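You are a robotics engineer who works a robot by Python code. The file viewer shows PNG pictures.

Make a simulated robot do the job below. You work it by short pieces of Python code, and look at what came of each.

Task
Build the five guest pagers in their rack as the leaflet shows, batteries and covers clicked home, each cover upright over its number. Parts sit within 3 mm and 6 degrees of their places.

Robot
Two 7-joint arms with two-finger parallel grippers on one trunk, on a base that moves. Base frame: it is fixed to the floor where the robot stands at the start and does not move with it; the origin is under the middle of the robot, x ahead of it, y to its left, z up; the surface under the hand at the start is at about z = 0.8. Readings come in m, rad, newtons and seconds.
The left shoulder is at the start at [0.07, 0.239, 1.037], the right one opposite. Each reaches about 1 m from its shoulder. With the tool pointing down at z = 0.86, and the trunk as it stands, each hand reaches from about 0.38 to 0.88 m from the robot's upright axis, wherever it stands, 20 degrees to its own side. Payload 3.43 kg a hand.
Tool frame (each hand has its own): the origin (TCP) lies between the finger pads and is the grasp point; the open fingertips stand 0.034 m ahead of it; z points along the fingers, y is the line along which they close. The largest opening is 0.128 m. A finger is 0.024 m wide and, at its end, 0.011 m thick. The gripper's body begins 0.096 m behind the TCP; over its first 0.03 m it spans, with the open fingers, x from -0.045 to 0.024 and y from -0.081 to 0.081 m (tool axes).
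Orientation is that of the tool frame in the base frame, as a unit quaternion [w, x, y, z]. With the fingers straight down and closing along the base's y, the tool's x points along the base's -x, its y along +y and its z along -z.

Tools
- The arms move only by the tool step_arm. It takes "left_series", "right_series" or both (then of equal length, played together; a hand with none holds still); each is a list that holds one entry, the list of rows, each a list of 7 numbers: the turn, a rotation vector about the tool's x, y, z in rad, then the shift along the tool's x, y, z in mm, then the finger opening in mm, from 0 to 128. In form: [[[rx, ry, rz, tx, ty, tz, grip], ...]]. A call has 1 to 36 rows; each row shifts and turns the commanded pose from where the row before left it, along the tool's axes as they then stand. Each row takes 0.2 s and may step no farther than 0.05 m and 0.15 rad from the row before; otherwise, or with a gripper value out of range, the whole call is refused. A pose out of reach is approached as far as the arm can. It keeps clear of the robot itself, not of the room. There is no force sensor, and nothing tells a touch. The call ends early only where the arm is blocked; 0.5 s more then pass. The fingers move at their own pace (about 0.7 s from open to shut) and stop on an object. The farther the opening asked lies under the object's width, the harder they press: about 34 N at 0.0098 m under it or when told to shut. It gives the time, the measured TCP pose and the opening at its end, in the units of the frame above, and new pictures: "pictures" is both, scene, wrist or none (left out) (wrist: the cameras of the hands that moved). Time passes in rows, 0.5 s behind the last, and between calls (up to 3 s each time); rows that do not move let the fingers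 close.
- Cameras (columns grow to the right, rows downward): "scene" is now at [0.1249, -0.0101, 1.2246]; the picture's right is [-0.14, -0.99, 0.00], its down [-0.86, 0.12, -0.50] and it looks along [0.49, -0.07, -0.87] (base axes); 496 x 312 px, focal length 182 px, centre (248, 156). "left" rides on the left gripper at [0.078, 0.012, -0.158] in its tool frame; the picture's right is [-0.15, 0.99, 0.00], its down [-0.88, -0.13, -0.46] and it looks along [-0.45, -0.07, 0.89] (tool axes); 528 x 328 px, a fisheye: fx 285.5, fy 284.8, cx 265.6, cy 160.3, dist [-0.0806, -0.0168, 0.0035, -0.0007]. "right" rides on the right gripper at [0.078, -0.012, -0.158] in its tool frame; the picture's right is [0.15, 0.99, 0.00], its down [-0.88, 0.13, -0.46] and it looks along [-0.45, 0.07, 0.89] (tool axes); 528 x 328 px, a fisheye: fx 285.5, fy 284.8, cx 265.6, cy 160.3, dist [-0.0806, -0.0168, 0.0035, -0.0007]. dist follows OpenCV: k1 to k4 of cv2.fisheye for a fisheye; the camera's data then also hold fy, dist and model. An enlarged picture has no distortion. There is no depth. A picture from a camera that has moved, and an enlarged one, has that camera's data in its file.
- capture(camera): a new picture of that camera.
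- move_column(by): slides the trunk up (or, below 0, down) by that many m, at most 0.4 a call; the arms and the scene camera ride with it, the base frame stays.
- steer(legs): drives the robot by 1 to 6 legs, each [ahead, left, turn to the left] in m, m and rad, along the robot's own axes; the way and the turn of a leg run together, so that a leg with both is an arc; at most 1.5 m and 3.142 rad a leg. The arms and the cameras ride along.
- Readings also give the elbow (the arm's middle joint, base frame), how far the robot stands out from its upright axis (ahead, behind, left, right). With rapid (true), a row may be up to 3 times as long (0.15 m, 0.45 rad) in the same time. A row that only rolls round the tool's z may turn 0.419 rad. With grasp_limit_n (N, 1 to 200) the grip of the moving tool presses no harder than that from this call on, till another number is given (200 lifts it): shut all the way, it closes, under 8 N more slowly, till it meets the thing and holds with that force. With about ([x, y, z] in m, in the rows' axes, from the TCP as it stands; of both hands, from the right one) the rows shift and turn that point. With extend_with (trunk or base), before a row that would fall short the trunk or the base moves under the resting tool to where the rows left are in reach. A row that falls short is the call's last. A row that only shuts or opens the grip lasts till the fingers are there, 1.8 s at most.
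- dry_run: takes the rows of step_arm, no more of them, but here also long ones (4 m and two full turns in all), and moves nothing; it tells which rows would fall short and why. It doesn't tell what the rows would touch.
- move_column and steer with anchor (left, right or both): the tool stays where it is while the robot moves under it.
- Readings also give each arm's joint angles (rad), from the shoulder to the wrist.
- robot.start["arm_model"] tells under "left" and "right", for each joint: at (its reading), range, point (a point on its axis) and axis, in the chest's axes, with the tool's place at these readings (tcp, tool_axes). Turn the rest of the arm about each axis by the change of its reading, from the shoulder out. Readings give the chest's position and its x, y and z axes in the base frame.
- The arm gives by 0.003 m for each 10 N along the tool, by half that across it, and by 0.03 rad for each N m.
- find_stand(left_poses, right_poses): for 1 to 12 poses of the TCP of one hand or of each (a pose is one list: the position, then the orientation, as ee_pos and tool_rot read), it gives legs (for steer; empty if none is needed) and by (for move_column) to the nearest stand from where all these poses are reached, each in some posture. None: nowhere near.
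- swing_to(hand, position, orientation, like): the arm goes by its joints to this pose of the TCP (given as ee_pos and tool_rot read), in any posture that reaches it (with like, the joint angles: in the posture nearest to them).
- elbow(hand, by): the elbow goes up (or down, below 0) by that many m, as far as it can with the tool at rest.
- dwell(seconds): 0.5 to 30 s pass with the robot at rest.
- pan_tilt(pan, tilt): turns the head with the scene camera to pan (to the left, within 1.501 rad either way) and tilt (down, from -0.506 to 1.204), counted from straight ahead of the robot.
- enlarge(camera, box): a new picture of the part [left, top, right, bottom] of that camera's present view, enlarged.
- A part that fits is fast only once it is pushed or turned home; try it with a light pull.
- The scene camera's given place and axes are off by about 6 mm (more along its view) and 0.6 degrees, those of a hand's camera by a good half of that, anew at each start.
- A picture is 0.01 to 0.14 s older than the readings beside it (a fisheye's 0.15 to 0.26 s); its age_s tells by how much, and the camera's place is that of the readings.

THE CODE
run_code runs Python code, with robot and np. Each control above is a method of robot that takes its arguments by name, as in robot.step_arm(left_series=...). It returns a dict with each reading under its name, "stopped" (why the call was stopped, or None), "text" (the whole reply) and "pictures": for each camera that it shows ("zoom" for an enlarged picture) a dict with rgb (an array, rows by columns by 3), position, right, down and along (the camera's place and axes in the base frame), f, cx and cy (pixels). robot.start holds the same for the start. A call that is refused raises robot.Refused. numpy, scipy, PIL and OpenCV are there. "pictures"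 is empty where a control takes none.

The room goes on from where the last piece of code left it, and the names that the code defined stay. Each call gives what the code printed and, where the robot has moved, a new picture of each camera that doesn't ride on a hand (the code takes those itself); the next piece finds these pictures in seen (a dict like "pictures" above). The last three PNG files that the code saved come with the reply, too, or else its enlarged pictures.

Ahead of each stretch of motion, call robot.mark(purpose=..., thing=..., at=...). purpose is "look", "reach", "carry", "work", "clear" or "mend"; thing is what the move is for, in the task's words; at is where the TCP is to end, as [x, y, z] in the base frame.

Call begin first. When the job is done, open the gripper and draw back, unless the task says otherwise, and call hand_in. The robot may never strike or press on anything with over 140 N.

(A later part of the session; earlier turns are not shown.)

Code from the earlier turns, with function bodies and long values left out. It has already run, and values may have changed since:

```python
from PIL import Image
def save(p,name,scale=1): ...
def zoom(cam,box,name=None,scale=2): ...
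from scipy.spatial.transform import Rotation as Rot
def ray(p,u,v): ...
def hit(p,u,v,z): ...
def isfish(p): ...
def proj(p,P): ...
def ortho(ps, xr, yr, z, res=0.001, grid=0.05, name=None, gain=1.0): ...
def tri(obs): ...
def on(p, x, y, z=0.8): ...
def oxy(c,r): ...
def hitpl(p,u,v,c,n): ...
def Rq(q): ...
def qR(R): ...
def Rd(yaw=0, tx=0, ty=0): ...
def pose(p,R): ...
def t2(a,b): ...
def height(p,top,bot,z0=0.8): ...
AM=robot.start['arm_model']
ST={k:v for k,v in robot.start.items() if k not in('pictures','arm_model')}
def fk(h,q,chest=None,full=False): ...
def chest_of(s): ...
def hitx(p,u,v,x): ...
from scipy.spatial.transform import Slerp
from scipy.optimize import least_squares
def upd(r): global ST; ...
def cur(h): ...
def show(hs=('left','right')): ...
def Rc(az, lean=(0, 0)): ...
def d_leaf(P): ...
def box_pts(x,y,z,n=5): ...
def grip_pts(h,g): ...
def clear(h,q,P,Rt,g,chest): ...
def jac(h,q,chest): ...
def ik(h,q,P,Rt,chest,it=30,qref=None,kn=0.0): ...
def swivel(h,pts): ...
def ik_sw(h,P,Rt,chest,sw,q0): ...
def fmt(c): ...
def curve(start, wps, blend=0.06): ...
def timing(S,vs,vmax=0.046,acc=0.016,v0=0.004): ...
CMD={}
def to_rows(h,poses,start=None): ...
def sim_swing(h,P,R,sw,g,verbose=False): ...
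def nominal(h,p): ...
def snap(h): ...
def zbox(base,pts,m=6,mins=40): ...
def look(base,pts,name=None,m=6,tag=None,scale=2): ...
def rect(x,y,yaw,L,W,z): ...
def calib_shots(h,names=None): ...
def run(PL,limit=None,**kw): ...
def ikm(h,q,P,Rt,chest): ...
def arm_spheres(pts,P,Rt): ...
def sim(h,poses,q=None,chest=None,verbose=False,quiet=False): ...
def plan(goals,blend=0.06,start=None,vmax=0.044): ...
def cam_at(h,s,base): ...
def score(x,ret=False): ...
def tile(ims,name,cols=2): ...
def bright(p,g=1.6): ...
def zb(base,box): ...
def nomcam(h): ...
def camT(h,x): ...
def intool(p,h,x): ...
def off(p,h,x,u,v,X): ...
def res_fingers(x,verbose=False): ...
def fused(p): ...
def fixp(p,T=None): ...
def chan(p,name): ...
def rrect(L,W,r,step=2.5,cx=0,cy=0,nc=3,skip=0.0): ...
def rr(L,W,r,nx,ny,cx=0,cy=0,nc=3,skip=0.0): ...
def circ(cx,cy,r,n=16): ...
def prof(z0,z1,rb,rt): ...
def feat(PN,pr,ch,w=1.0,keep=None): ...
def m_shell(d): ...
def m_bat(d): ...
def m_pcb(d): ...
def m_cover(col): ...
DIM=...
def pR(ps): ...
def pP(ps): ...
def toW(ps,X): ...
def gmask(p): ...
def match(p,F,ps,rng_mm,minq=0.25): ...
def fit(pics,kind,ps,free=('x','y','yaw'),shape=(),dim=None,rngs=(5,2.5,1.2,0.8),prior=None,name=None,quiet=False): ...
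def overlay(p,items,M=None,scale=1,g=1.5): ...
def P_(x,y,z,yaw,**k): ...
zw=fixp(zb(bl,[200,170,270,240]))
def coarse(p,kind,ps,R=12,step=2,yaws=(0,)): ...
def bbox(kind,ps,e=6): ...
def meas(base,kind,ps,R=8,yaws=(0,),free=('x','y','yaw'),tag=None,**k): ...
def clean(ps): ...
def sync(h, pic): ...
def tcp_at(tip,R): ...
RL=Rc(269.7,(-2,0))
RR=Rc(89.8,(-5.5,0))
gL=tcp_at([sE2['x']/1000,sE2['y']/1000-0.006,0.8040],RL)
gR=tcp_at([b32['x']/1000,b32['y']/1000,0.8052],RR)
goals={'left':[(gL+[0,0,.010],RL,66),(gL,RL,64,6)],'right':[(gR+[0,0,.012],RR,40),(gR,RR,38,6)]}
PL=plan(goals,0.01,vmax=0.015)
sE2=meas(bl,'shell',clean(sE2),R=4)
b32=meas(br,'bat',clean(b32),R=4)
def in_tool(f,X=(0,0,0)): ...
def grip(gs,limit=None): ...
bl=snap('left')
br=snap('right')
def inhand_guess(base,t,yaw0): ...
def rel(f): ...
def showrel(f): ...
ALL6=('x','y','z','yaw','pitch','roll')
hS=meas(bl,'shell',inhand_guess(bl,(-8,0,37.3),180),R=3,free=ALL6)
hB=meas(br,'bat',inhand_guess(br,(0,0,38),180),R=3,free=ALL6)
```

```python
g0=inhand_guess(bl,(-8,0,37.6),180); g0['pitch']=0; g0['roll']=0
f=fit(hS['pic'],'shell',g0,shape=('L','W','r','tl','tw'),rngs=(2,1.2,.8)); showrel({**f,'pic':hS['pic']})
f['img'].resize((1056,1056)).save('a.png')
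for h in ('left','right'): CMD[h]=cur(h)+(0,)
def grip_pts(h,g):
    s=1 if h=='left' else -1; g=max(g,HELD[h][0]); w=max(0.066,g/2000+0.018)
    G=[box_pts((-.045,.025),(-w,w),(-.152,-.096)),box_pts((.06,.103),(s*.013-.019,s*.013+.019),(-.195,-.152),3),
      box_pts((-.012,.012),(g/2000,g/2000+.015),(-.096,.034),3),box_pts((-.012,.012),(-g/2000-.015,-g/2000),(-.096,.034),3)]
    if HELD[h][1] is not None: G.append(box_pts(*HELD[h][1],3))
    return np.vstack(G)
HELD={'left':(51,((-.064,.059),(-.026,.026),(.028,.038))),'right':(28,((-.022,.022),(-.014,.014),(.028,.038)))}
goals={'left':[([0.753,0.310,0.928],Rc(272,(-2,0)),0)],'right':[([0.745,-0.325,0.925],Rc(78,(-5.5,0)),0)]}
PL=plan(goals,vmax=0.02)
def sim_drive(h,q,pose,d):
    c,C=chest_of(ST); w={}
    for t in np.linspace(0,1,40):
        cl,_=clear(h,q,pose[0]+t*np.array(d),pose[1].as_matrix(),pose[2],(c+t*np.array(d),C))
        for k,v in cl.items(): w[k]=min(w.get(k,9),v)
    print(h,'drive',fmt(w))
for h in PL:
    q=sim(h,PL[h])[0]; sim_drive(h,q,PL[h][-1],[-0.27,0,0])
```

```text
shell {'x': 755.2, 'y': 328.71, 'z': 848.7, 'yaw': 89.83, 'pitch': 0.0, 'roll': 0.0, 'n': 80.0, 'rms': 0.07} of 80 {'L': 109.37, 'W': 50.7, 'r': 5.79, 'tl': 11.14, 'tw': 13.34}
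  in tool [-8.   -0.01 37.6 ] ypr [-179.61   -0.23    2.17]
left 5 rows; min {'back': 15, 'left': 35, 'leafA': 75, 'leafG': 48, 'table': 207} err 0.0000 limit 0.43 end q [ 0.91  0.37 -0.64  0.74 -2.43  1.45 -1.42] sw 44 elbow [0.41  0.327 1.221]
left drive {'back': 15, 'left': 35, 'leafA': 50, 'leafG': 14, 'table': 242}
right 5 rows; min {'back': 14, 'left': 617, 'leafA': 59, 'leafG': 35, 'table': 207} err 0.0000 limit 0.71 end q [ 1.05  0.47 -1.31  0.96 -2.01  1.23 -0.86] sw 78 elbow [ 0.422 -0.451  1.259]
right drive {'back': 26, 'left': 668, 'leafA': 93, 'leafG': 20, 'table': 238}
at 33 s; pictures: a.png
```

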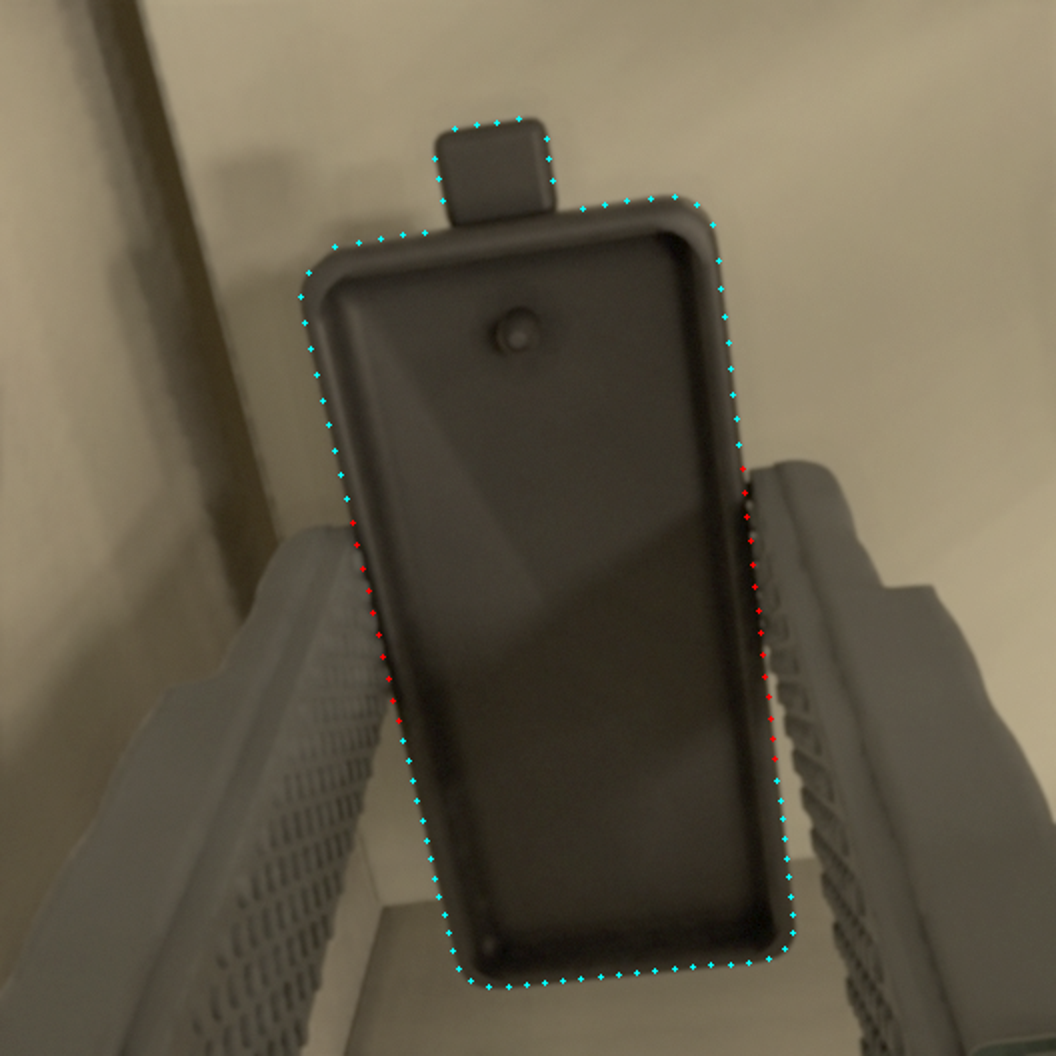

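```python
DIM['shell'].update(L=109.4,W=50.9,r=5.8,tl=11.1,tw=13.4)
goals={'left':[([0.753,0.319,0.935],Rc(272,(-2,0)),0)],'right':[([0.745,-0.335,0.93],Rc(75,(-5.5,0)),0)]}
PL=plan(goals,vmax=0.02)
for h in PL:
    q=sim(h,PL[h])[0]; sim_drive(h,q,PL[h][-1],[-0.27,0,0])
r=run(PL); show()
if not r['stopped'] and ST['stands out'][2]+ST['chest position'][1]<0.435:
    r=upd(robot.steer(legs=[[-0.27,0,0]])); show()
    robot.mark(purpose='look',thing='rack and table legs',at=ST['left_ee_pos'])
    r=upd(robot.pan_tilt(pan=0.0,tilt=1.0)); S3=r['pictures']['scene']; save(S3,'a.png',2)
```

```text
left 6 rows; min {'back': 15, 'left': 29, 'leafA': 76, 'leafG': 48, 'table': 207} err 0.0000 limit 0.43 end q [ 0.91  0.38 -0.64  0.75 -2.43  1.46 -1.43] sw 45 elbow [0.41  0.333 1.223]
left drive {'back': 15, 'left': 29, 'leafA': 61, 'leafG': 21, 'table': 249}
right 6 rows; min {'back': 14, 'left': 616, 'leafA': 59, 'leafG': 36, 'table': 206} err 0.0000 limit 0.71 end q [ 1.05  0.48 -1.3   0.97 -2.01  1.24 -0.82] sw 78 elbow [ 0.42  -0.458  1.262]
right drive {'back': 25, 'left': 677, 'leafA': 104, 'leafG': 31, 'table': 243}
left err mm [0.3 1.1 0.5] deg [-0.05  0.14  0.11] grip 0.0505 elbow [0.4072, 0.3347, 1.2276] q [0.915, 0.389, -0.654, 0.752, -2.416, 1.452, -1.426]
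right err mm [-1.1 -2.4  1.8] deg [0.01 0.02 0.12] grip 0.0277 elbow [0.4125, -0.4609, 1.2652] q [1.051, 0.489, -1.312, 0.986, -2.005, 1.236, -0.812]
left [0.7533 0.3201 0.9355] cam az -87.9 z [ 0.0325 -0.0008 -0.9995] grip 0.0505 elbow [0.4072, 0.3347, 1.2276] q [0.915, 0.389, -0.654, 0.752, -2.416, 1.452, -1.426]
right [ 0.7439 -0.3374  0.9318] cam az 75.2 z [ 0.0955  0.0003 -0.9954] grip 0.0277 elbow [0.4125, -0.4609, 1.2652] q [1.051, 0.489, -1.312, 0.986, -2.005, 1.236, -0.812]
t 35.9 base [0.0029, -0.0471, 0.003] chest [0.0074, -0.0487, 1.4524] out [0.816, 0.299, 0.464, 0.492]
left [0.4858 0.318  0.9347] cam az -88.2 z [ 0.0311  0.0005 -0.9995] grip 0.0505 elbow [0.1381, 0.3335, 1.2251] q [0.913, 0.389, -0.654, 0.757, -2.416, 1.456, -1.422]
right [ 0.4739 -0.3402  0.9314] cam az 74.9 z [ 0.1015  0.0022 -0.9948] grip 0.0277 elbow [0.1443, -0.4668, 1.2658] q [1.049, 0.494, -1.311, 0.995, -2.007, 1.23, -0.808]
t 38.8 base [-0.2696, -0.0499, -0.002] chest [-0.2604, -0.0484, 1.4518] out [0.816, 0.299, 0.465, 0.495]
at 40 s; pictures: scene, a.png
```

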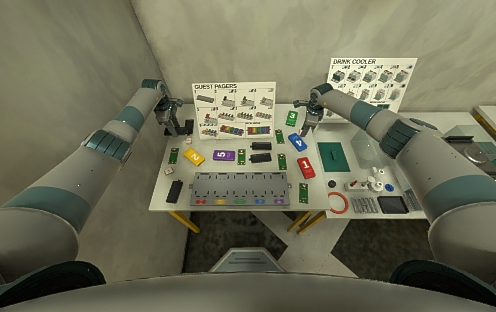

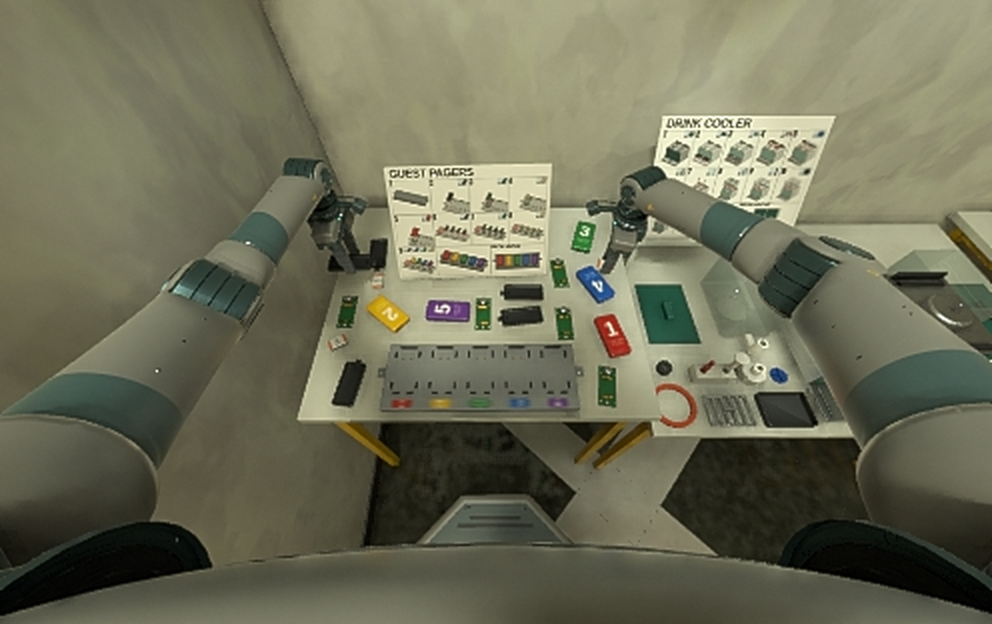

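```python
zb_=zoom('scene',[150,195,340,285],'a.png')
for n,(u,v) in dict(legL=(397,466),legR=(577,462),leg2=(596,467),wall=(376,470)).items(): print(n,hit(S3,u/2,v/2,0))
for zt in (0.2,0.3,0.4):
    print(zt,[hit(S3,u/2,v/2,zt).round(3) for u,v in ((461,495),(530,494),(418,544),(571,541))])
tile([Image.fromarray(zoom('scene',[190,78,282,143])['rgb']).resize((992,624),Image.LANCZOS)],'b.png',1)
zoom('scene',[185,165,297,210],'c.png')
```

```text
legL [0.1404 0.3683 0.    ]
legR [ 0.1545 -0.3925  0.    ]
leg2 [ 0.1346 -0.4701  0.    ]
wall [0.1249 0.4541 0.    ]
0.2 [array([0.01 , 0.076, 0.2  ]), array([ 0.012, -0.17 ,  0.2  ]), array([-0.137,  0.212,  0.2  ]), array([-0.13, -0.3 ,  0.2 ])]
0.3 [array([-0.001,  0.067,  0.3  ]), array([ 0.002, -0.162,  0.3  ]), array([-0.137,  0.194,  0.3  ]), array([-0.13 , -0.283,  0.3  ])]
0.4 [array([-0.011,  0.059,  0.4  ]), array([-0.009, -0.153,  0.4  ]), array([-0.137,  0.176,  0.4  ]), array([-0.131, -0.265,  0.4  ])]
at 40 s; pictures: a.png, b.png, c.png
```

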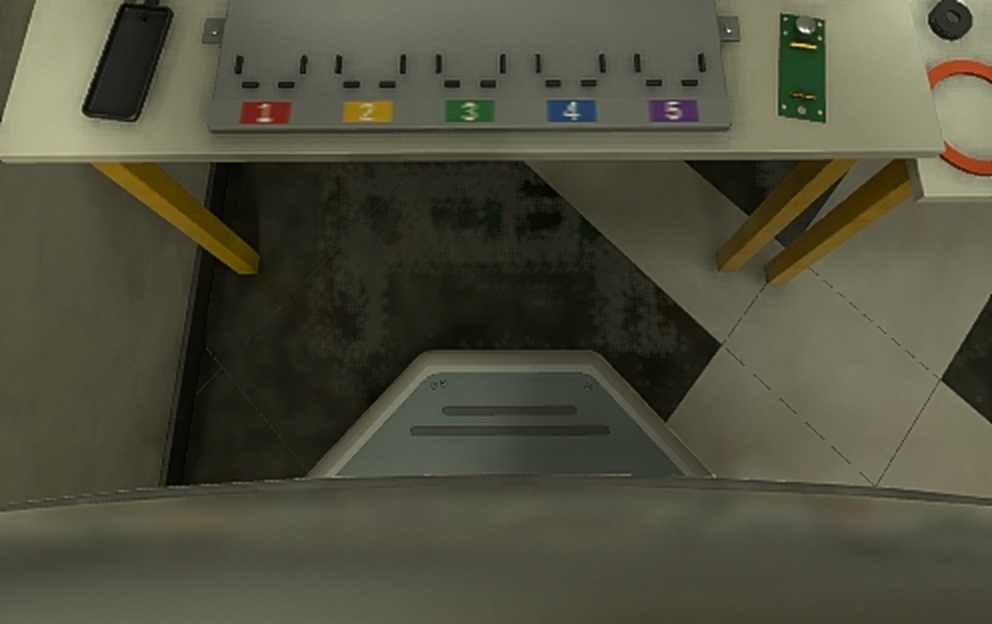

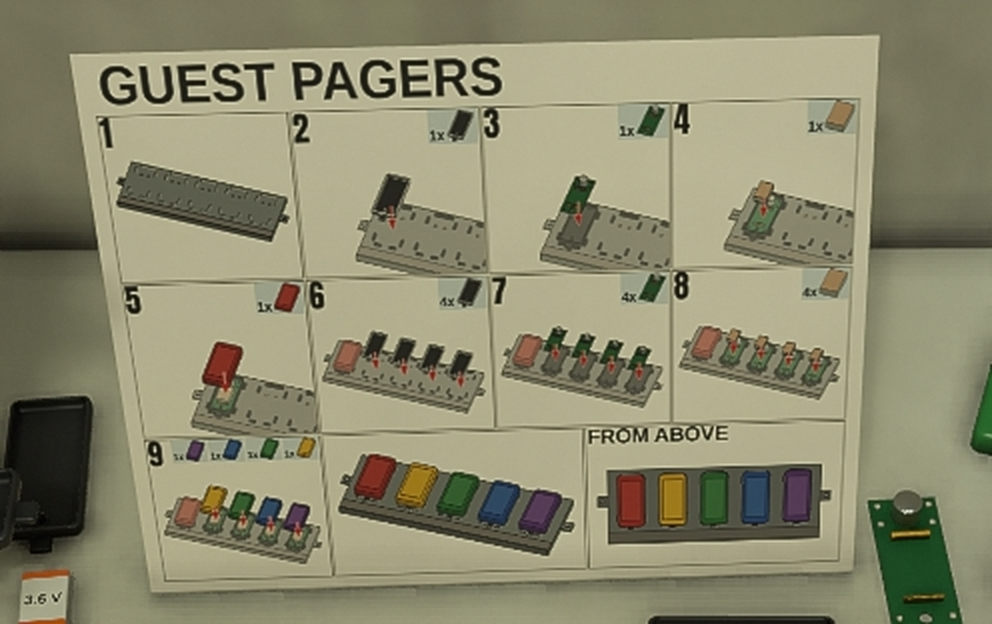

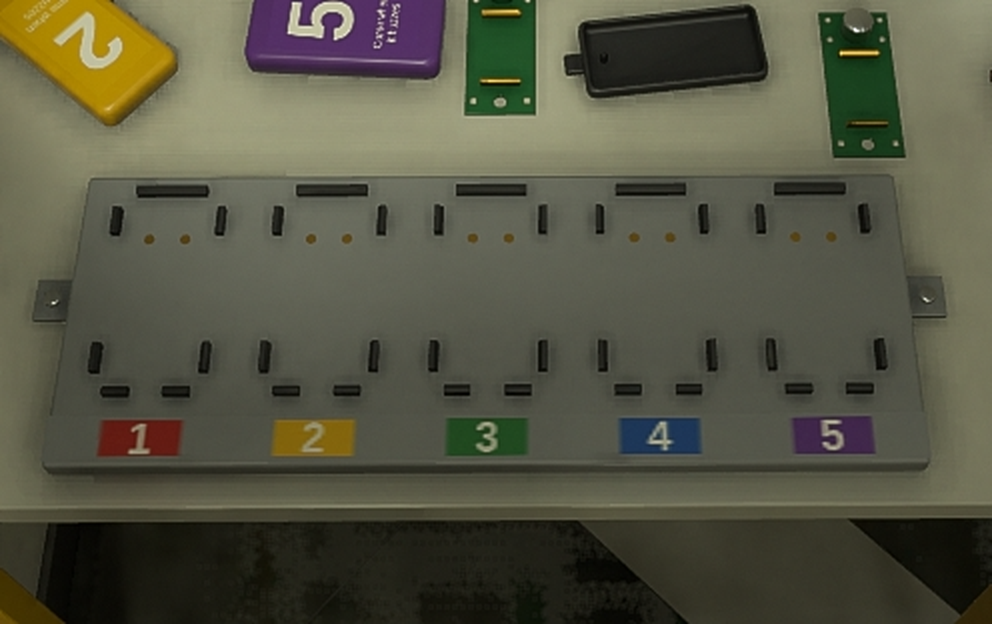

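```python
HELD0={'left':(0,None),'right':(0,None)}
KEY={'left':{'bay1':(.205,.165,.85,180),'bay1m':(.243,.165,.85,0),'bay2':(.205,.07,.85,0),'p1':(.438,.35,.84,0),'shC':(.187,.30,.84,175),'bat1':(.30,.355,.84,-60),'bat2':(.497,.285,.84,0),'yel':(.39,.24,.84,50),'shD':(.60,.305,.84,0)},
'right':{'bay1':(.20,.165,.85,0),'bay3':(.205,-.02,.85,0),'bay5':(.205,-.21,.85,0),'p5':(.222,-.327,.84,0),'red':(.32,-.36,.84,10),'p4':(.50,-.235,.84,0),'shA':(.46,-.135,.84,-90),'blue':(.49,-.345,.84,25),'green':(.67,-.335,.84,-20)}}
def keyeval(b,y0,zc,hd=0):
    C=Rot.from_euler('z',hd,degrees=True).as_matrix(); ch=(np.array([-b+.007,y0,zc]),C); print('stand',b,y0,zc,hd)
    for h in KEY:
        o=[]
        for n,(x,y,z,az) in KEY[h].items():
            s_=''
            for dz in (0,0.06):
                P=np.array([x,y,z+dz]); R=Rc(az).as_matrix(); q0=np.array([.8,.3,-.7,1.2,-2.3,1.5,0]); lo,hi=np.array(AM[h]['range']).T
                def f(q):
                    p,Rr,pts,_=fk(h,q,ch,True); return np.r_[p-P,.3*(Rr[:,2]-R[:,2]),.0003*(swivel(h,pts)-(45 if h=='left' else 75))]
                s=least_squares(f,q0,bounds=(lo+.02,hi-.02)); q=s.x
                if s.cost>1e-7: s_+=' X'; continue
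                q,e=ikm(h,q,P,fk(h,q,ch)[1],ch); pts=fk(h,q,ch,True)[2]
                s_+=' %d/%.1f'%(1000*(0.45-0.088-pts[3][1]) if h=='left' else swivel(h,pts),q[3])
            o.append(n+s_)
        print('  ',h,'; '.join(o))
for st in [(.2,-.2,1.452),(.16,-.2,1.452),(.16,-.25,1.452),(.2,-.15,1.452),(.16,-.2,1.38),(.05,-.12,1.452)]: keyeval(*st)
```

```text
stand 0.2 -0.2 1.452 0
   left bay1 53/1.9 25/2.0; bay1m 68/1.8 32/1.9; bay2 58/1.9 80/2.1; p1 108/0.6 83/0.9; shC 65/1.7 34/1.9; bat1 67/1.3 47/1.5; bat2 X 130/0.7; yel 108/1.2 92/1.4; shD X X
   right bay1 X X; bay3 55/1.3 58/1.5; bay5 74/1.7 74/1.9; p5 74/1.8 74/2.0; red 74/1.6 75/1.7; p4 81/0.5 75/0.8; shA 74/0.4 77/0.8; blue 75/0.8 74/1.0; green X X
stand 0.16 -0.2 1.452 0
   left bay1 109/2.0 22/2.1; bay1m 52/1.9 25/2.0; bay2 30/2.0 31/2.2; p1 88/0.9 69/1.1; shC 65/1.8 39/1.9; bat1 31/1.4 -43/1.6; bat2 129/0.7 105/1.0; yel 94/1.3 70/1.5; shD X X
   right bay1 X X; bay3 49/1.4 54/1.5; bay5 74/1.8 74/2.0; p5 74/1.9 75/2.1; red 74/1.7 74/1.8; p4 74/0.8 74/1.0; shA 74/0.8 74/1.0; blue 74/1.1 74/1.2; green X X
stand 0.16 -0.25 1.452 0
   left bay1 98/1.9 73/2.1; bay1m 108/1.8 73/2.0; bay2 76/2.0 73/2.1; p1 130/0.7 109/0.9; shC 121/1.7 90/1.8; bat1 107/1.3 88/1.4; bat2 174/0.5 145/0.8; yel 136/1.3 118/1.4; shD X X
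   right bay1 X X; bay3 48/1.2 51/1.4; bay5 74/1.7 74/1.9; p5 74/1.9 74/2.0; red 74/1.7 75/1.8; p4 77/0.7 74/0.9; shA 72/0.6 74/0.8; blue 74/1.0 74/1.2; green X X
stand 0.2 -0.15 1.452 0
   left bay1 2/1.9 -18/2.1; bay1m 23/1.8 -8/2.0; bay2 25/1.9 76/2.1; p1 65/0.8 43/1.0; shC 9/1.8 -16/1.9; bat1 24/1.4 -2/1.6; bat2 123/0.5 90/0.8; yel 69/1.3 50/1.4; shD X X
   right bay1 X X; bay3 74/1.5 74/1.6; bay5 74/1.8 74/2.0; p5 74/1.8 74/2.0; red 74/1.6 74/1.7; p4 74/0.6 74/0.9; shA 77/0.7 74/0.9; blue 75/0.8 74/1.1; green X X
stand 0.16 -0.2 1.38 0
   left bay1 11/2.1 -10/2.3; bay1m 15/2.0 -25/2.2; bay2 93/2.2 X; p1 65/1.1 26/1.3; shC 28/2.0 -23/2.1; bat1 -43/1.6 -39/1.7; bat2 101/1.0 72/1.1; yel 58/1.5 11/1.6; shD X X
   right bay1 X X; bay3 56/1.6 64/1.7; bay5 74/2.0 74/2.1; p5 74/2.1 91/2.2; red 74/1.9 74/2.0; p4 74/1.1 74/1.2; shA 74/1.0 74/1.2; blue 74/1.3 74/1.4; green X X
stand 0.05 -0.12 1.452 0
   left bay1 -50/2.2 -115/2.4; bay1m 39/2.1 -104/2.3; bay2 -28/2.2 -2/2.4; p1 -4/1.5 -34/1.6; shC -9/2.1 115/2.2; bat1 -20/1.8 -41/2.0; bat2 20/1.4 -6/1.6; yel -12/1.8 -38/1.9; shD 58/0.9 37/1.1
   right bay1 X X; bay3 75/1.8 74/1.9; bay5 91/2.1 77/2.3; p5 100/2.2 96/2.3; red 75/2.0 75/2.1; p4 74/1.4 74/1.6; shA 74/1.4 74/1.6; blue 74/1.5 75/1.7; green 74/0.6 74/0.9
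at 40 s; pictures: none, as the robot has not moved
```

```python
def chest_at(x,y,hd,z=None):
    C=Rot.from_euler('z',hd,degrees=True).as_matrix()@Rot.from_euler('y',-0.004).as_matrix()
    return np.array([x,y,z or ST['chest position'][2]]),C
def heading(): C=chest_of(ST)[1]; return np.degrees(np.arctan2(C[1,0],C[0,0]))
def sim_anchor(h,ch1,q=None,ch0=None):
    ch0=ch0 or chest_of(ST); q=np.array(ST[h+'_joint angles']) if q is None else q; P,Rt=fk(h,q,ch0); sl=Slerp([0,1],Rot.from_matrix([ch0[1],ch1[1]])); w={}; me=0
    for t in np.linspace(0,1,15):
        ch=(ch0[0]+t*(ch1[0]-ch0[0]),sl([t])[0].as_matrix()); q,e=ik(h,q,P,Rt,ch); c,pts=clear(h,q,P,Rt,CMD[h][2],ch); me=max(me,e)
        for k,v in c.items(): w[k]=min(w.get(k,9),v)
    print(h,'anchor',fmt(w),'err %.4f'%me,q.round(2),'sw',int(swivel(h,pts))); return q
for h in ('left','right'): CMD[h]=cur(h)+(0,)
chL=chest_at(-0.17,-0.24,0)
goals={'left':[([0.36,0.24,0.925],Rc(232,(-2,0)),0),([0.213,0.165,0.895],Rc(180,(0,-2)),0),([0.213,0.165,0.85],Rc(180,(0,-2)),0)],'right':[([0.36,-0.27,0.92],Rc(20,(0,5)),0)]}
PL=plan(goals)
for h in goals:
    q=sim_anchor(h,chL); sim(h,PL[h],q,chL,verbose=(h=='left'))
```

```text
left anchor {'back': 284, 'left': 28, 'leafA': 166, 'leafG': 52, 'table': 253} err 0.0000 [ 0.74  0.71 -0.55  0.91 -2.27  1.45 -1.62] sw 55
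0 [0.477 0.313 0.934] [ 0.72  0.71 -0.55  0.94 -2.26  1.45 -1.65] 56 {'back': 290, 'left': 73, 'leafA': 166, 'leafG': 54, 'table': 248} 0.0
1 [0.46  0.302 0.933] [ 0.66  0.75 -0.56  1.06 -2.24  1.47 -1.68] 58 {'back': 304, 'left': 81, 'leafA': 176, 'leafG': 69, 'table': 247} 0.0
2 [0.436 0.287 0.931] [ 0.58  0.79 -0.56  1.2  -2.22  1.48 -1.72] 61 {'back': 324, 'left': 70, 'leafA': 191, 'leafG': 83, 'table': 245} 0.0
3 [0.411 0.272 0.929] [ 0.51  0.83 -0.57  1.33 -2.2   1.47 -1.77] 64 {'back': 345, 'left': 57, 'leafA': 208, 'leafG': 99, 'table': 243} 0.0
4 [0.386 0.256 0.927] [ 0.45  0.87 -0.58  1.45 -2.19  1.46 -1.83] 67 {'back': 369, 'left': 45, 'leafA': 226, 'leafG': 113, 'table': 241} 0.0
5 [0.362 0.242 0.924] [ 0.4   0.91 -0.6   1.55 -2.18  1.45 -1.89] 70 {'back': 392, 'left': 35, 'leafA': 244, 'leafG': 123, 'table': 238} 0.0
6 [0.339 0.229 0.921] [ 0.36  0.94 -0.62  1.63 -2.18  1.43 -1.96] 73 {'back': 416, 'left': 27, 'leafA': 262, 'leafG': 131, 'table': 235} 0.0
7 [0.317 0.218 0.916] [ 0.33  0.97 -0.65  1.7  -2.18  1.42 -2.03] 76 {'back': 441, 'left': 20, 'leafA': 278, 'leafG': 143, 'table': 230} 0.0
8 [0.295 0.207 0.912] [ 0.29  0.99 -0.68  1.77 -2.2   1.4  -2.1 ] 78 {'back': 466, 'left': 14, 'leafA': 294, 'leafG': 159, 'table': 226} 0.0
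9 [0.273 0.195 0.907] [ 0.26  1.02 -0.71  1.83 -2.22  1.38 -2.17] 81 {'back': 489, 'left': 9, 'leafA': 310, 'leafG': 177, 'table': 221} 0.0
10 [0.25  0.184 0.903] [ 0.24  1.04 -0.75  1.89 -2.24  1.37 -2.25] 83 {'back': 512, 'left': 5, 'leafA': 327, 'leafG': 198, 'table': 217} 0.0
11 [0.228 0.173 0.898] [ 0.22  1.05 -0.78  1.95 -2.27  1.36 -2.32] 86 {'back': 537, 'left': 1, 'leafA': 343, 'leafG': 220, 'table': 212} 0.0
12 [0.214 0.165 0.884] [ 0.2   1.05 -0.81  1.96 -2.31  1.33 -2.37] 87 {'back': 553, 'left': 3, 'leafA': 349, 'leafG': 233, 'table': 198} 0.0
13 [0.213 0.165 0.861] [ 0.18  1.02 -0.83  1.9  -2.34  1.3  -2.39] 87 {'back': 554, 'left': 10, 'leafA': 338, 'leafG': 230, 'table': 175} 0.0
14 [0.213 0.165 0.85 ] [ 0.18  1.   -0.84  1.88 -2.35  1.28 -2.4 ] 87 {'back': 554, 'left': 14, 'leafA': 332, 'leafG': 229, 'table': 164} 0.0
left 15 rows; min {'back': 290, 'left': 1, 'leafA': 166, 'leafG': 54, 'table': 164} err 0.0000 limit 0.51 end q [ 0.18  1.   -0.84  1.88 -2.35  1.28 -2.4 ] sw 87 elbow [-0.036  0.348  1.211]
right anchor {'back': 299, 'left': 682, 'leafA': 219, 'leafG': 136, 'table': 248} err 0.0000 [ 0.98  0.37 -1.39  1.37 -2.18  1.37 -0.3 ] sw 73
right 15 rows; min {'back': 300, 'left': 636, 'leafA': 217, 'leafG': 135, 'table': 233} err 0.0001 limit 0.36 end q [ 0.84  0.25 -1.34  1.54 -2.3   1.65  0.86] sw 62 elbow [ 0.216 -0.555  1.178]
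at 40 s; pictures: none, as the robot has not moved
```

```python
zt=zoom('scene',[305,110,440,220],'a.png')
br=snap('right'); save(br,'b.png',2)
```

```text
at 40 s; pictures: a.png, b.png
```

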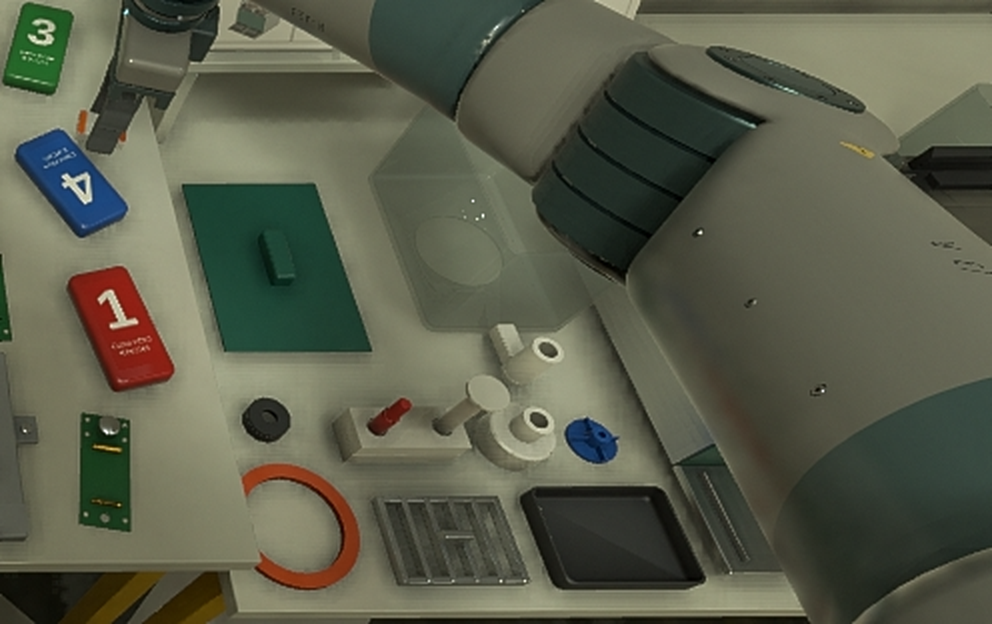

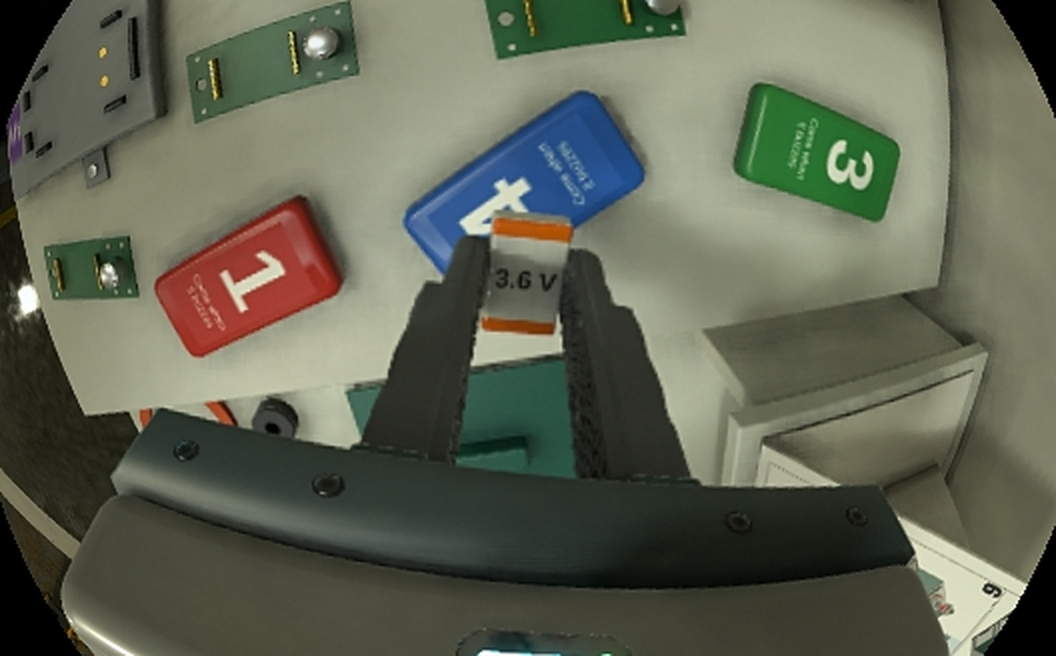

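```python
def tabfit(base,kind,ps,shape=(),R=10,yaws=(-4,0,4),tag=None):
    f=meas(base,kind,ps,R=R,yaws=yaws,tag=tag,quiet=True)
    g=fit(f['pic'],kind,clean(f),shape=shape,rngs=(3,2,1.2,.8)); g['pic']=f['pic']; return g
DIM['cover'].update(L=116,W=58,H=18,r=7,rb=1,rt=4)
cR=tabfit(br,'red',P_(318,-358,800.5,10),('L','W','r')); cB=tabfit(br,'blue',P_(487,-340,800.5,207),('L','W','r')); cG=tabfit(br,'green',P_(672,-332,800.5,-18),('L','W','r'))
p3=tabfit(br,'pcb',P_(361,-237,800.5,0),('L','W'),yaws=(0,),tag='p3'); p5=tabfit(br,'pcb',P_(185,-322,800.5,-7),('L','W'),yaws=(-3,0,3),tag='p5')
tile([cR['img'],cB['img'],cG['img'],p5['img']],'a.png')
robot.mark(purpose='carry',thing='shell to bay 1 (battery waits)',at=[0.213,0.165,0.875])
PL=plan({'right':[([0.28,-0.35,1.02],Rc(70,(-5,0)),0)]}); _,_,w,e=sim('right',PL['right'])
r=run(PL)
br=snap('right'); save(br,'b.png',2)
```

```text
red {'x': 323.16, 'y': -353.29, 'z': 800.5, 'yaw': 13.0, 'n': 90.0, 'rms': 0.06} of 93 {'L': 116.7, 'W': 56.03, 'r': 8.89}
blue {'x': 486.76, 'y': -334.24, 'z': 800.5, 'yaw': 207.3, 'n': 76.0, 'rms': 0.03} of 78 {'L': 115.65, 'W': 55.57, 'r': 5.11}
green {'x': 666.6, 'y': -326.59, 'z': 800.5, 'yaw': -17.84, 'n': 95.0, 'rms': 0.07} of 97 {'L': 114.83, 'W': 57.09, 'r': 8.16}
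pcb {'x': 362.26, 'y': -235.56, 'z': 800.5, 'yaw': -0.25, 'n': 106.0, 'rms': 0.06} of 116 {'L': 99.52, 'W': 42.26}
pcb {'x': 187.48, 'y': -319.74, 'z': 800.5, 'yaw': -10.0, 'n': 101.0, 'rms': 0.14} of 107 {'L': 97.98, 'W': 41.84}
right 7 rows; min {'back': 311, 'left': 684, 'leafA': 230, 'leafG': 144, 'table': 251} err 0.0000 limit 0.56 end q [ 0.97  0.91 -1.3   1.92 -2.05  1.44 -0.25] sw 83 elbow [ 0.045 -0.609  1.296]
right err mm [ 2.6 -1.2 -1. ] deg [0.26 0.01 0.29] grip 0.0277 elbow [0.0414, -0.6065, 1.2967] q [0.967, 0.913, -1.293, 1.911, -2.054, 1.435, -0.257]
at 43 s; pictures: scene, a.png, b.png
```

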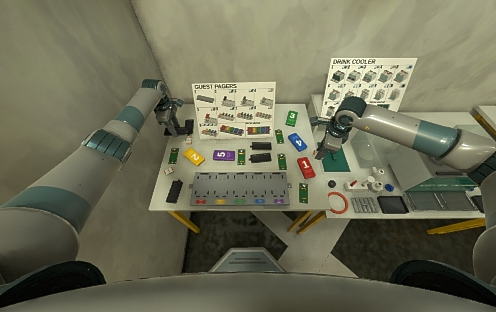

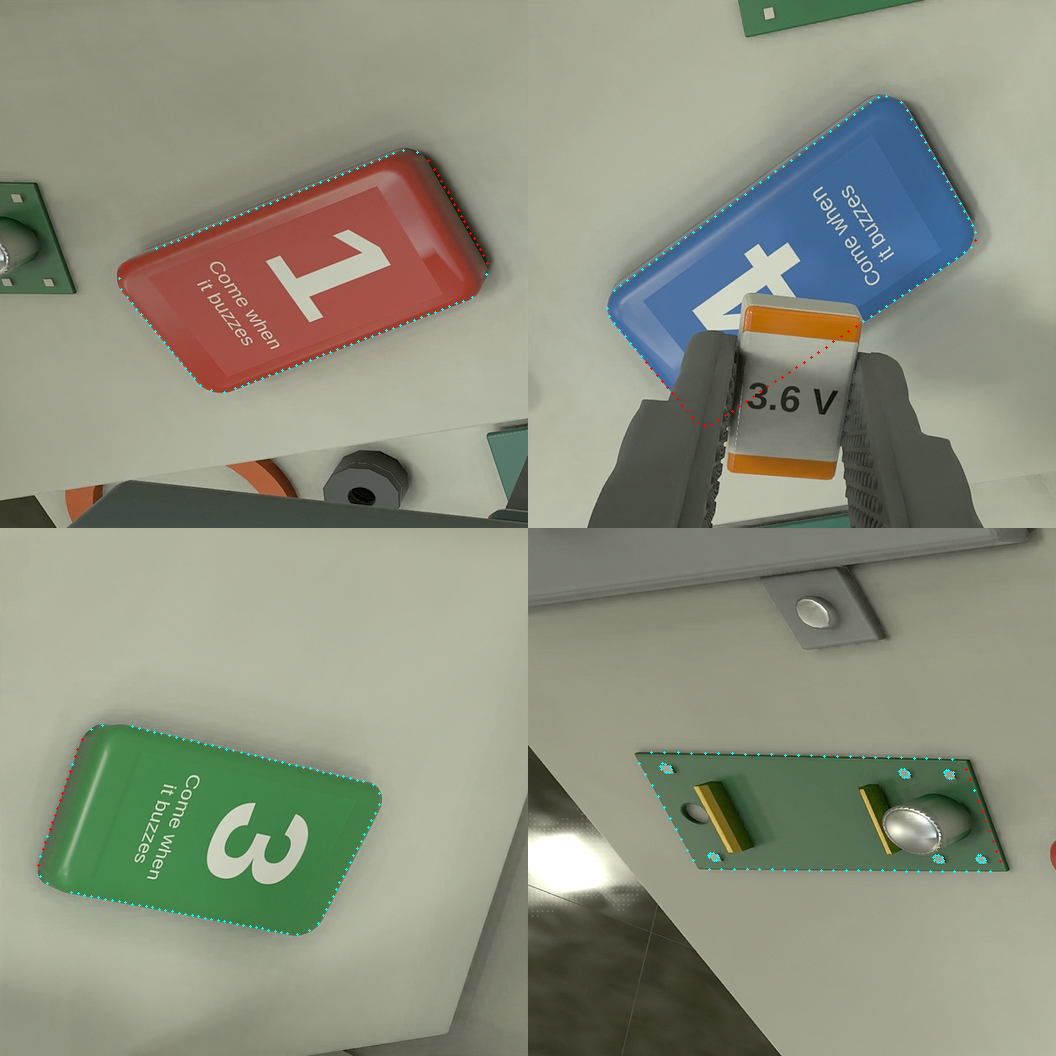

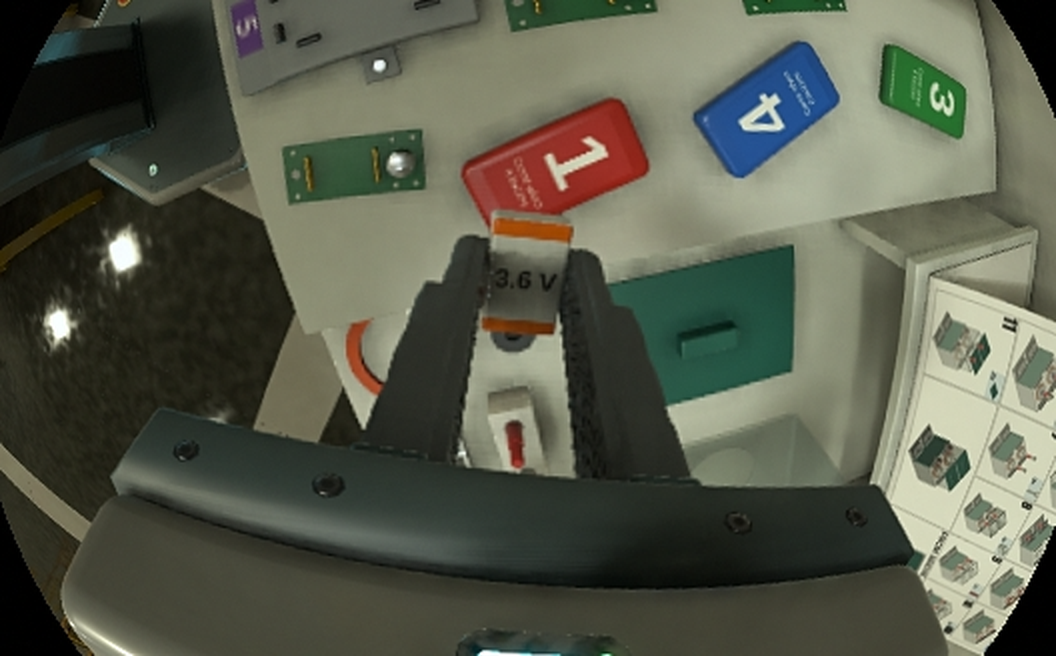

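```python
cB2=tabfit(br,'blue',clean(cB),('L','W','r'),R=4,yaws=(0,)); cG2=tabfit(br,'green',clean(cG),('L','W','r'),R=4,yaws=(0,)); cR2=tabfit(br,'red',clean(cR),('L','W','r'),R=4,yaws=(0,))
p5b=tabfit(br,'pcb',clean(p5),('L','W'),R=4,yaws=(0,),tag='p5')
tile([cB2['img'],cG2['img'],cR2['img'],p5b['img']],'a.png')
r=upd(robot.steer(legs=[[0,-0.25,0]])); show()
bl=snap('left'); save(bl,'b.png',2)
```

```text
blue {'x': 486.74, 'y': -333.31, 'z': 800.5, 'yaw': 207.35, 'n': 102.0, 'rms': 0.11} of 106 {'L': 113.34, 'W': 54.01, 'r': 4.0}
green {'x': 665.44, 'y': -324.49, 'z': 800.5, 'yaw': -17.7, 'n': 103.0, 'rms': 0.07} of 112 {'L': 114.62, 'W': 55.73, 'r': 6.89}
red {'x': 320.88, 'y': -353.13, 'z': 800.5, 'yaw': 13.05, 'n': 94.0, 'rms': 0.03} of 97 {'L': 115.83, 'W': 55.64, 'r': 5.77}
pcb {'x': 186.87, 'y': -319.4, 'z': 800.5, 'yaw': -9.8, 'n': 116.0, 'rms': 0.1} of 116 {'L': 100.06, 'W': 42.02}
left [0.4867 0.0598 0.9356] cam az -88.4 z [ 0.0339  0.0005 -0.9994] grip 0.0505 elbow [0.1377, 0.0749, 1.227] q [0.915, 0.387, -0.656, 0.75, -2.416, 1.452, -1.426]
right [ 0.2807 -0.6105  1.0201] cam az 69.9 z [ 0.0871 -0.0025 -0.9962] grip 0.0277 elbow [0.0368, -0.8628, 1.2979] q [0.967, 0.913, -1.295, 1.909, -2.056, 1.44, -0.257]
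t 45.4 base [-0.2696, -0.3001, -0.005] chest [-0.2637, -0.3019, 1.4514] out [0.816, 0.299, 0.464, 0.638]
at 45 s; pictures: scene, a.png, b.png
```

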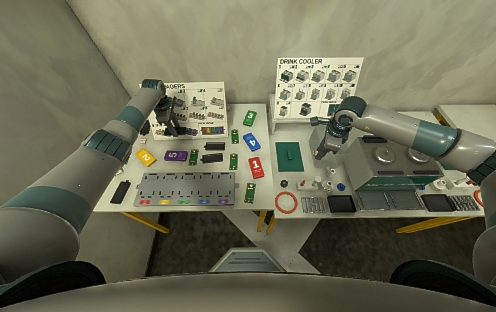

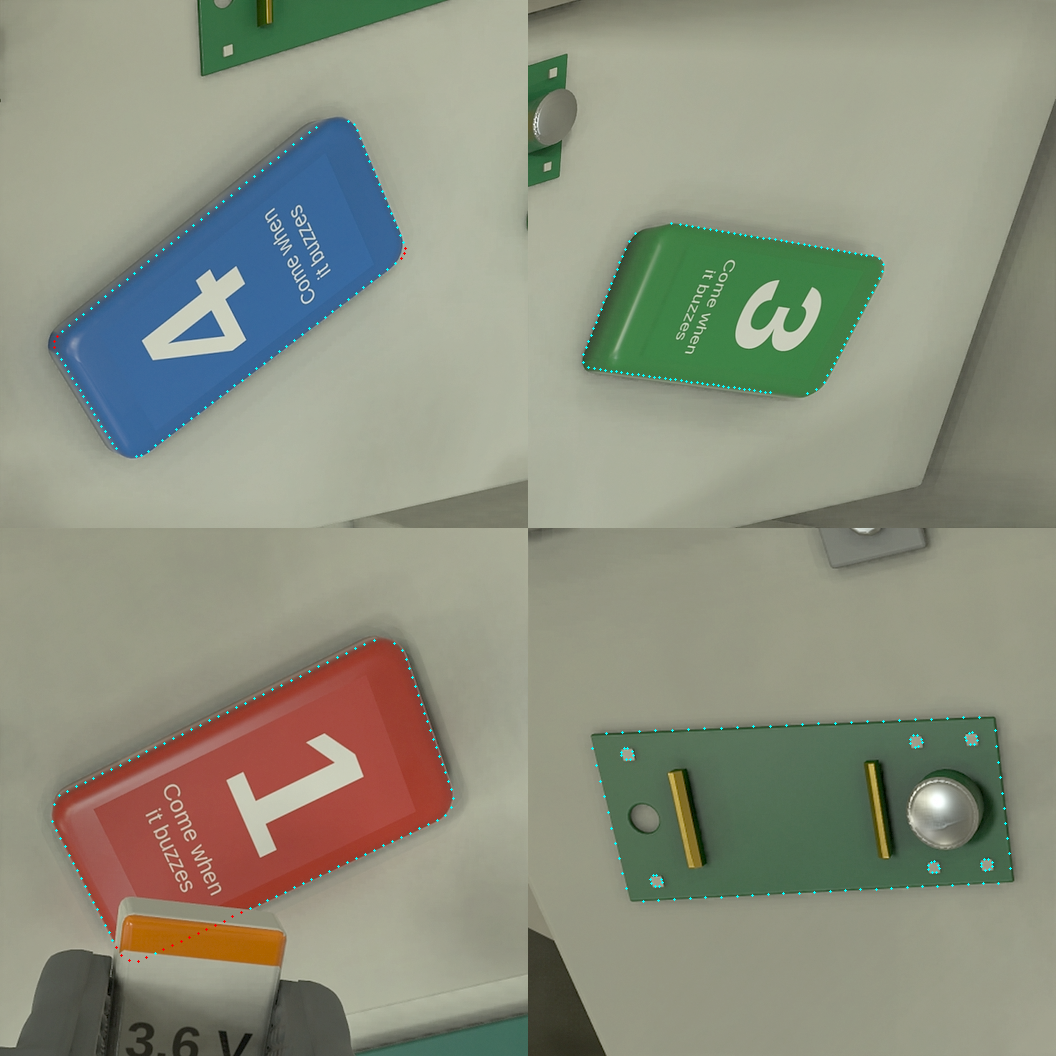

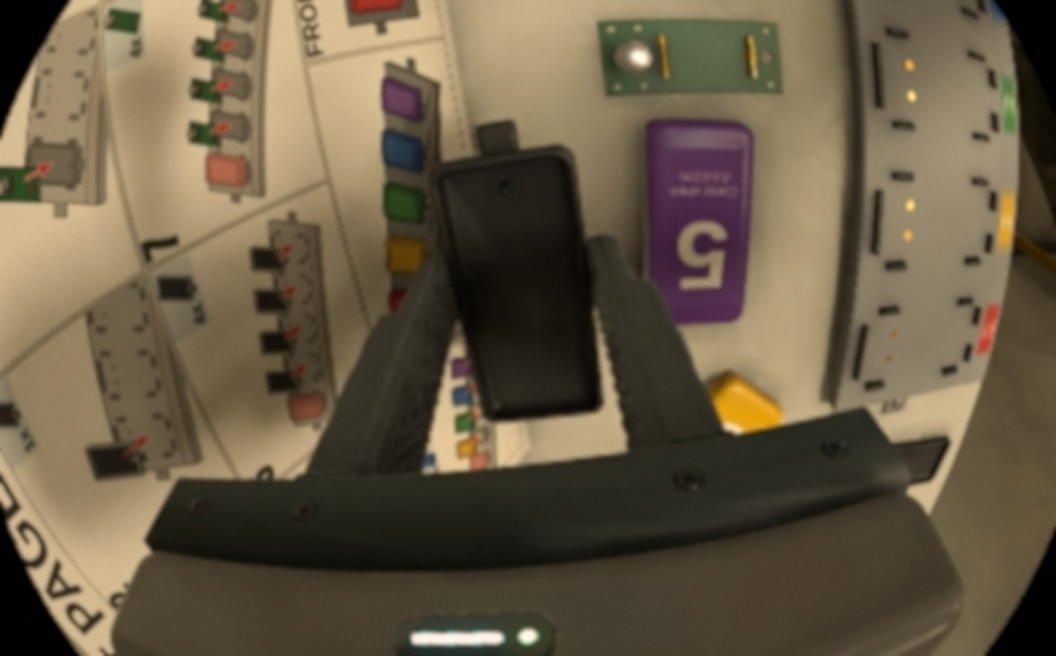

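```python
p2=tabfit(bl,'pcb',P_(390,-17,800.5,0),('L','W'),yaws=(0,),tag='p2'); cP=tabfit(bl,'purple',P_(395,78,800.5,88),('L','W','r'))
blf=fixp(bl)
RK=[]
for yb in (0.165,0.07,-0.02):
    z_=look(blf,rect(0.205,yb,0,0.15,0.09,0.813),m=2,tag='rack'); RK.append(fixp(z_))
SZ2=[zoom('scene',[x0,168,x0+58,210]) for x0 in (130,182)]
ortho(SZ2,(0.10,0.30),(-0.02,0.24),0.813,0.00025,0.01,'a.png',1.5)
ortho(RK,(0.10,0.30),(-0.02,0.24),0.813,0.00025,0.01,'b.png',1.5)
sc=seen['scene']
print([tri([(sc,u,v),(S3,a,b)]) for (u,v),(a,b) in [((372,176),(415,177))]])
```

```text
pcb {'x': 392.15, 'y': -15.94, 'z': 800.5, 'yaw': 0.06, 'n': 116.0, 'rms': 0.05} of 116 {'L': 99.77, 'W': 41.97}
purple {'x': 397.63, 'y': 77.41, 'z': 800.5, 'yaw': 86.97, 'n': 92.0, 'rms': 0.04} of 92 {'L': 113.77, 'W': 55.47, 'r': 8.42}
[(array([ 0.3462, -1.0623,  0.6441]), [np.float64(0.4), np.float64(0.4)])]
at 45 s; pictures: a.png, b.png
```

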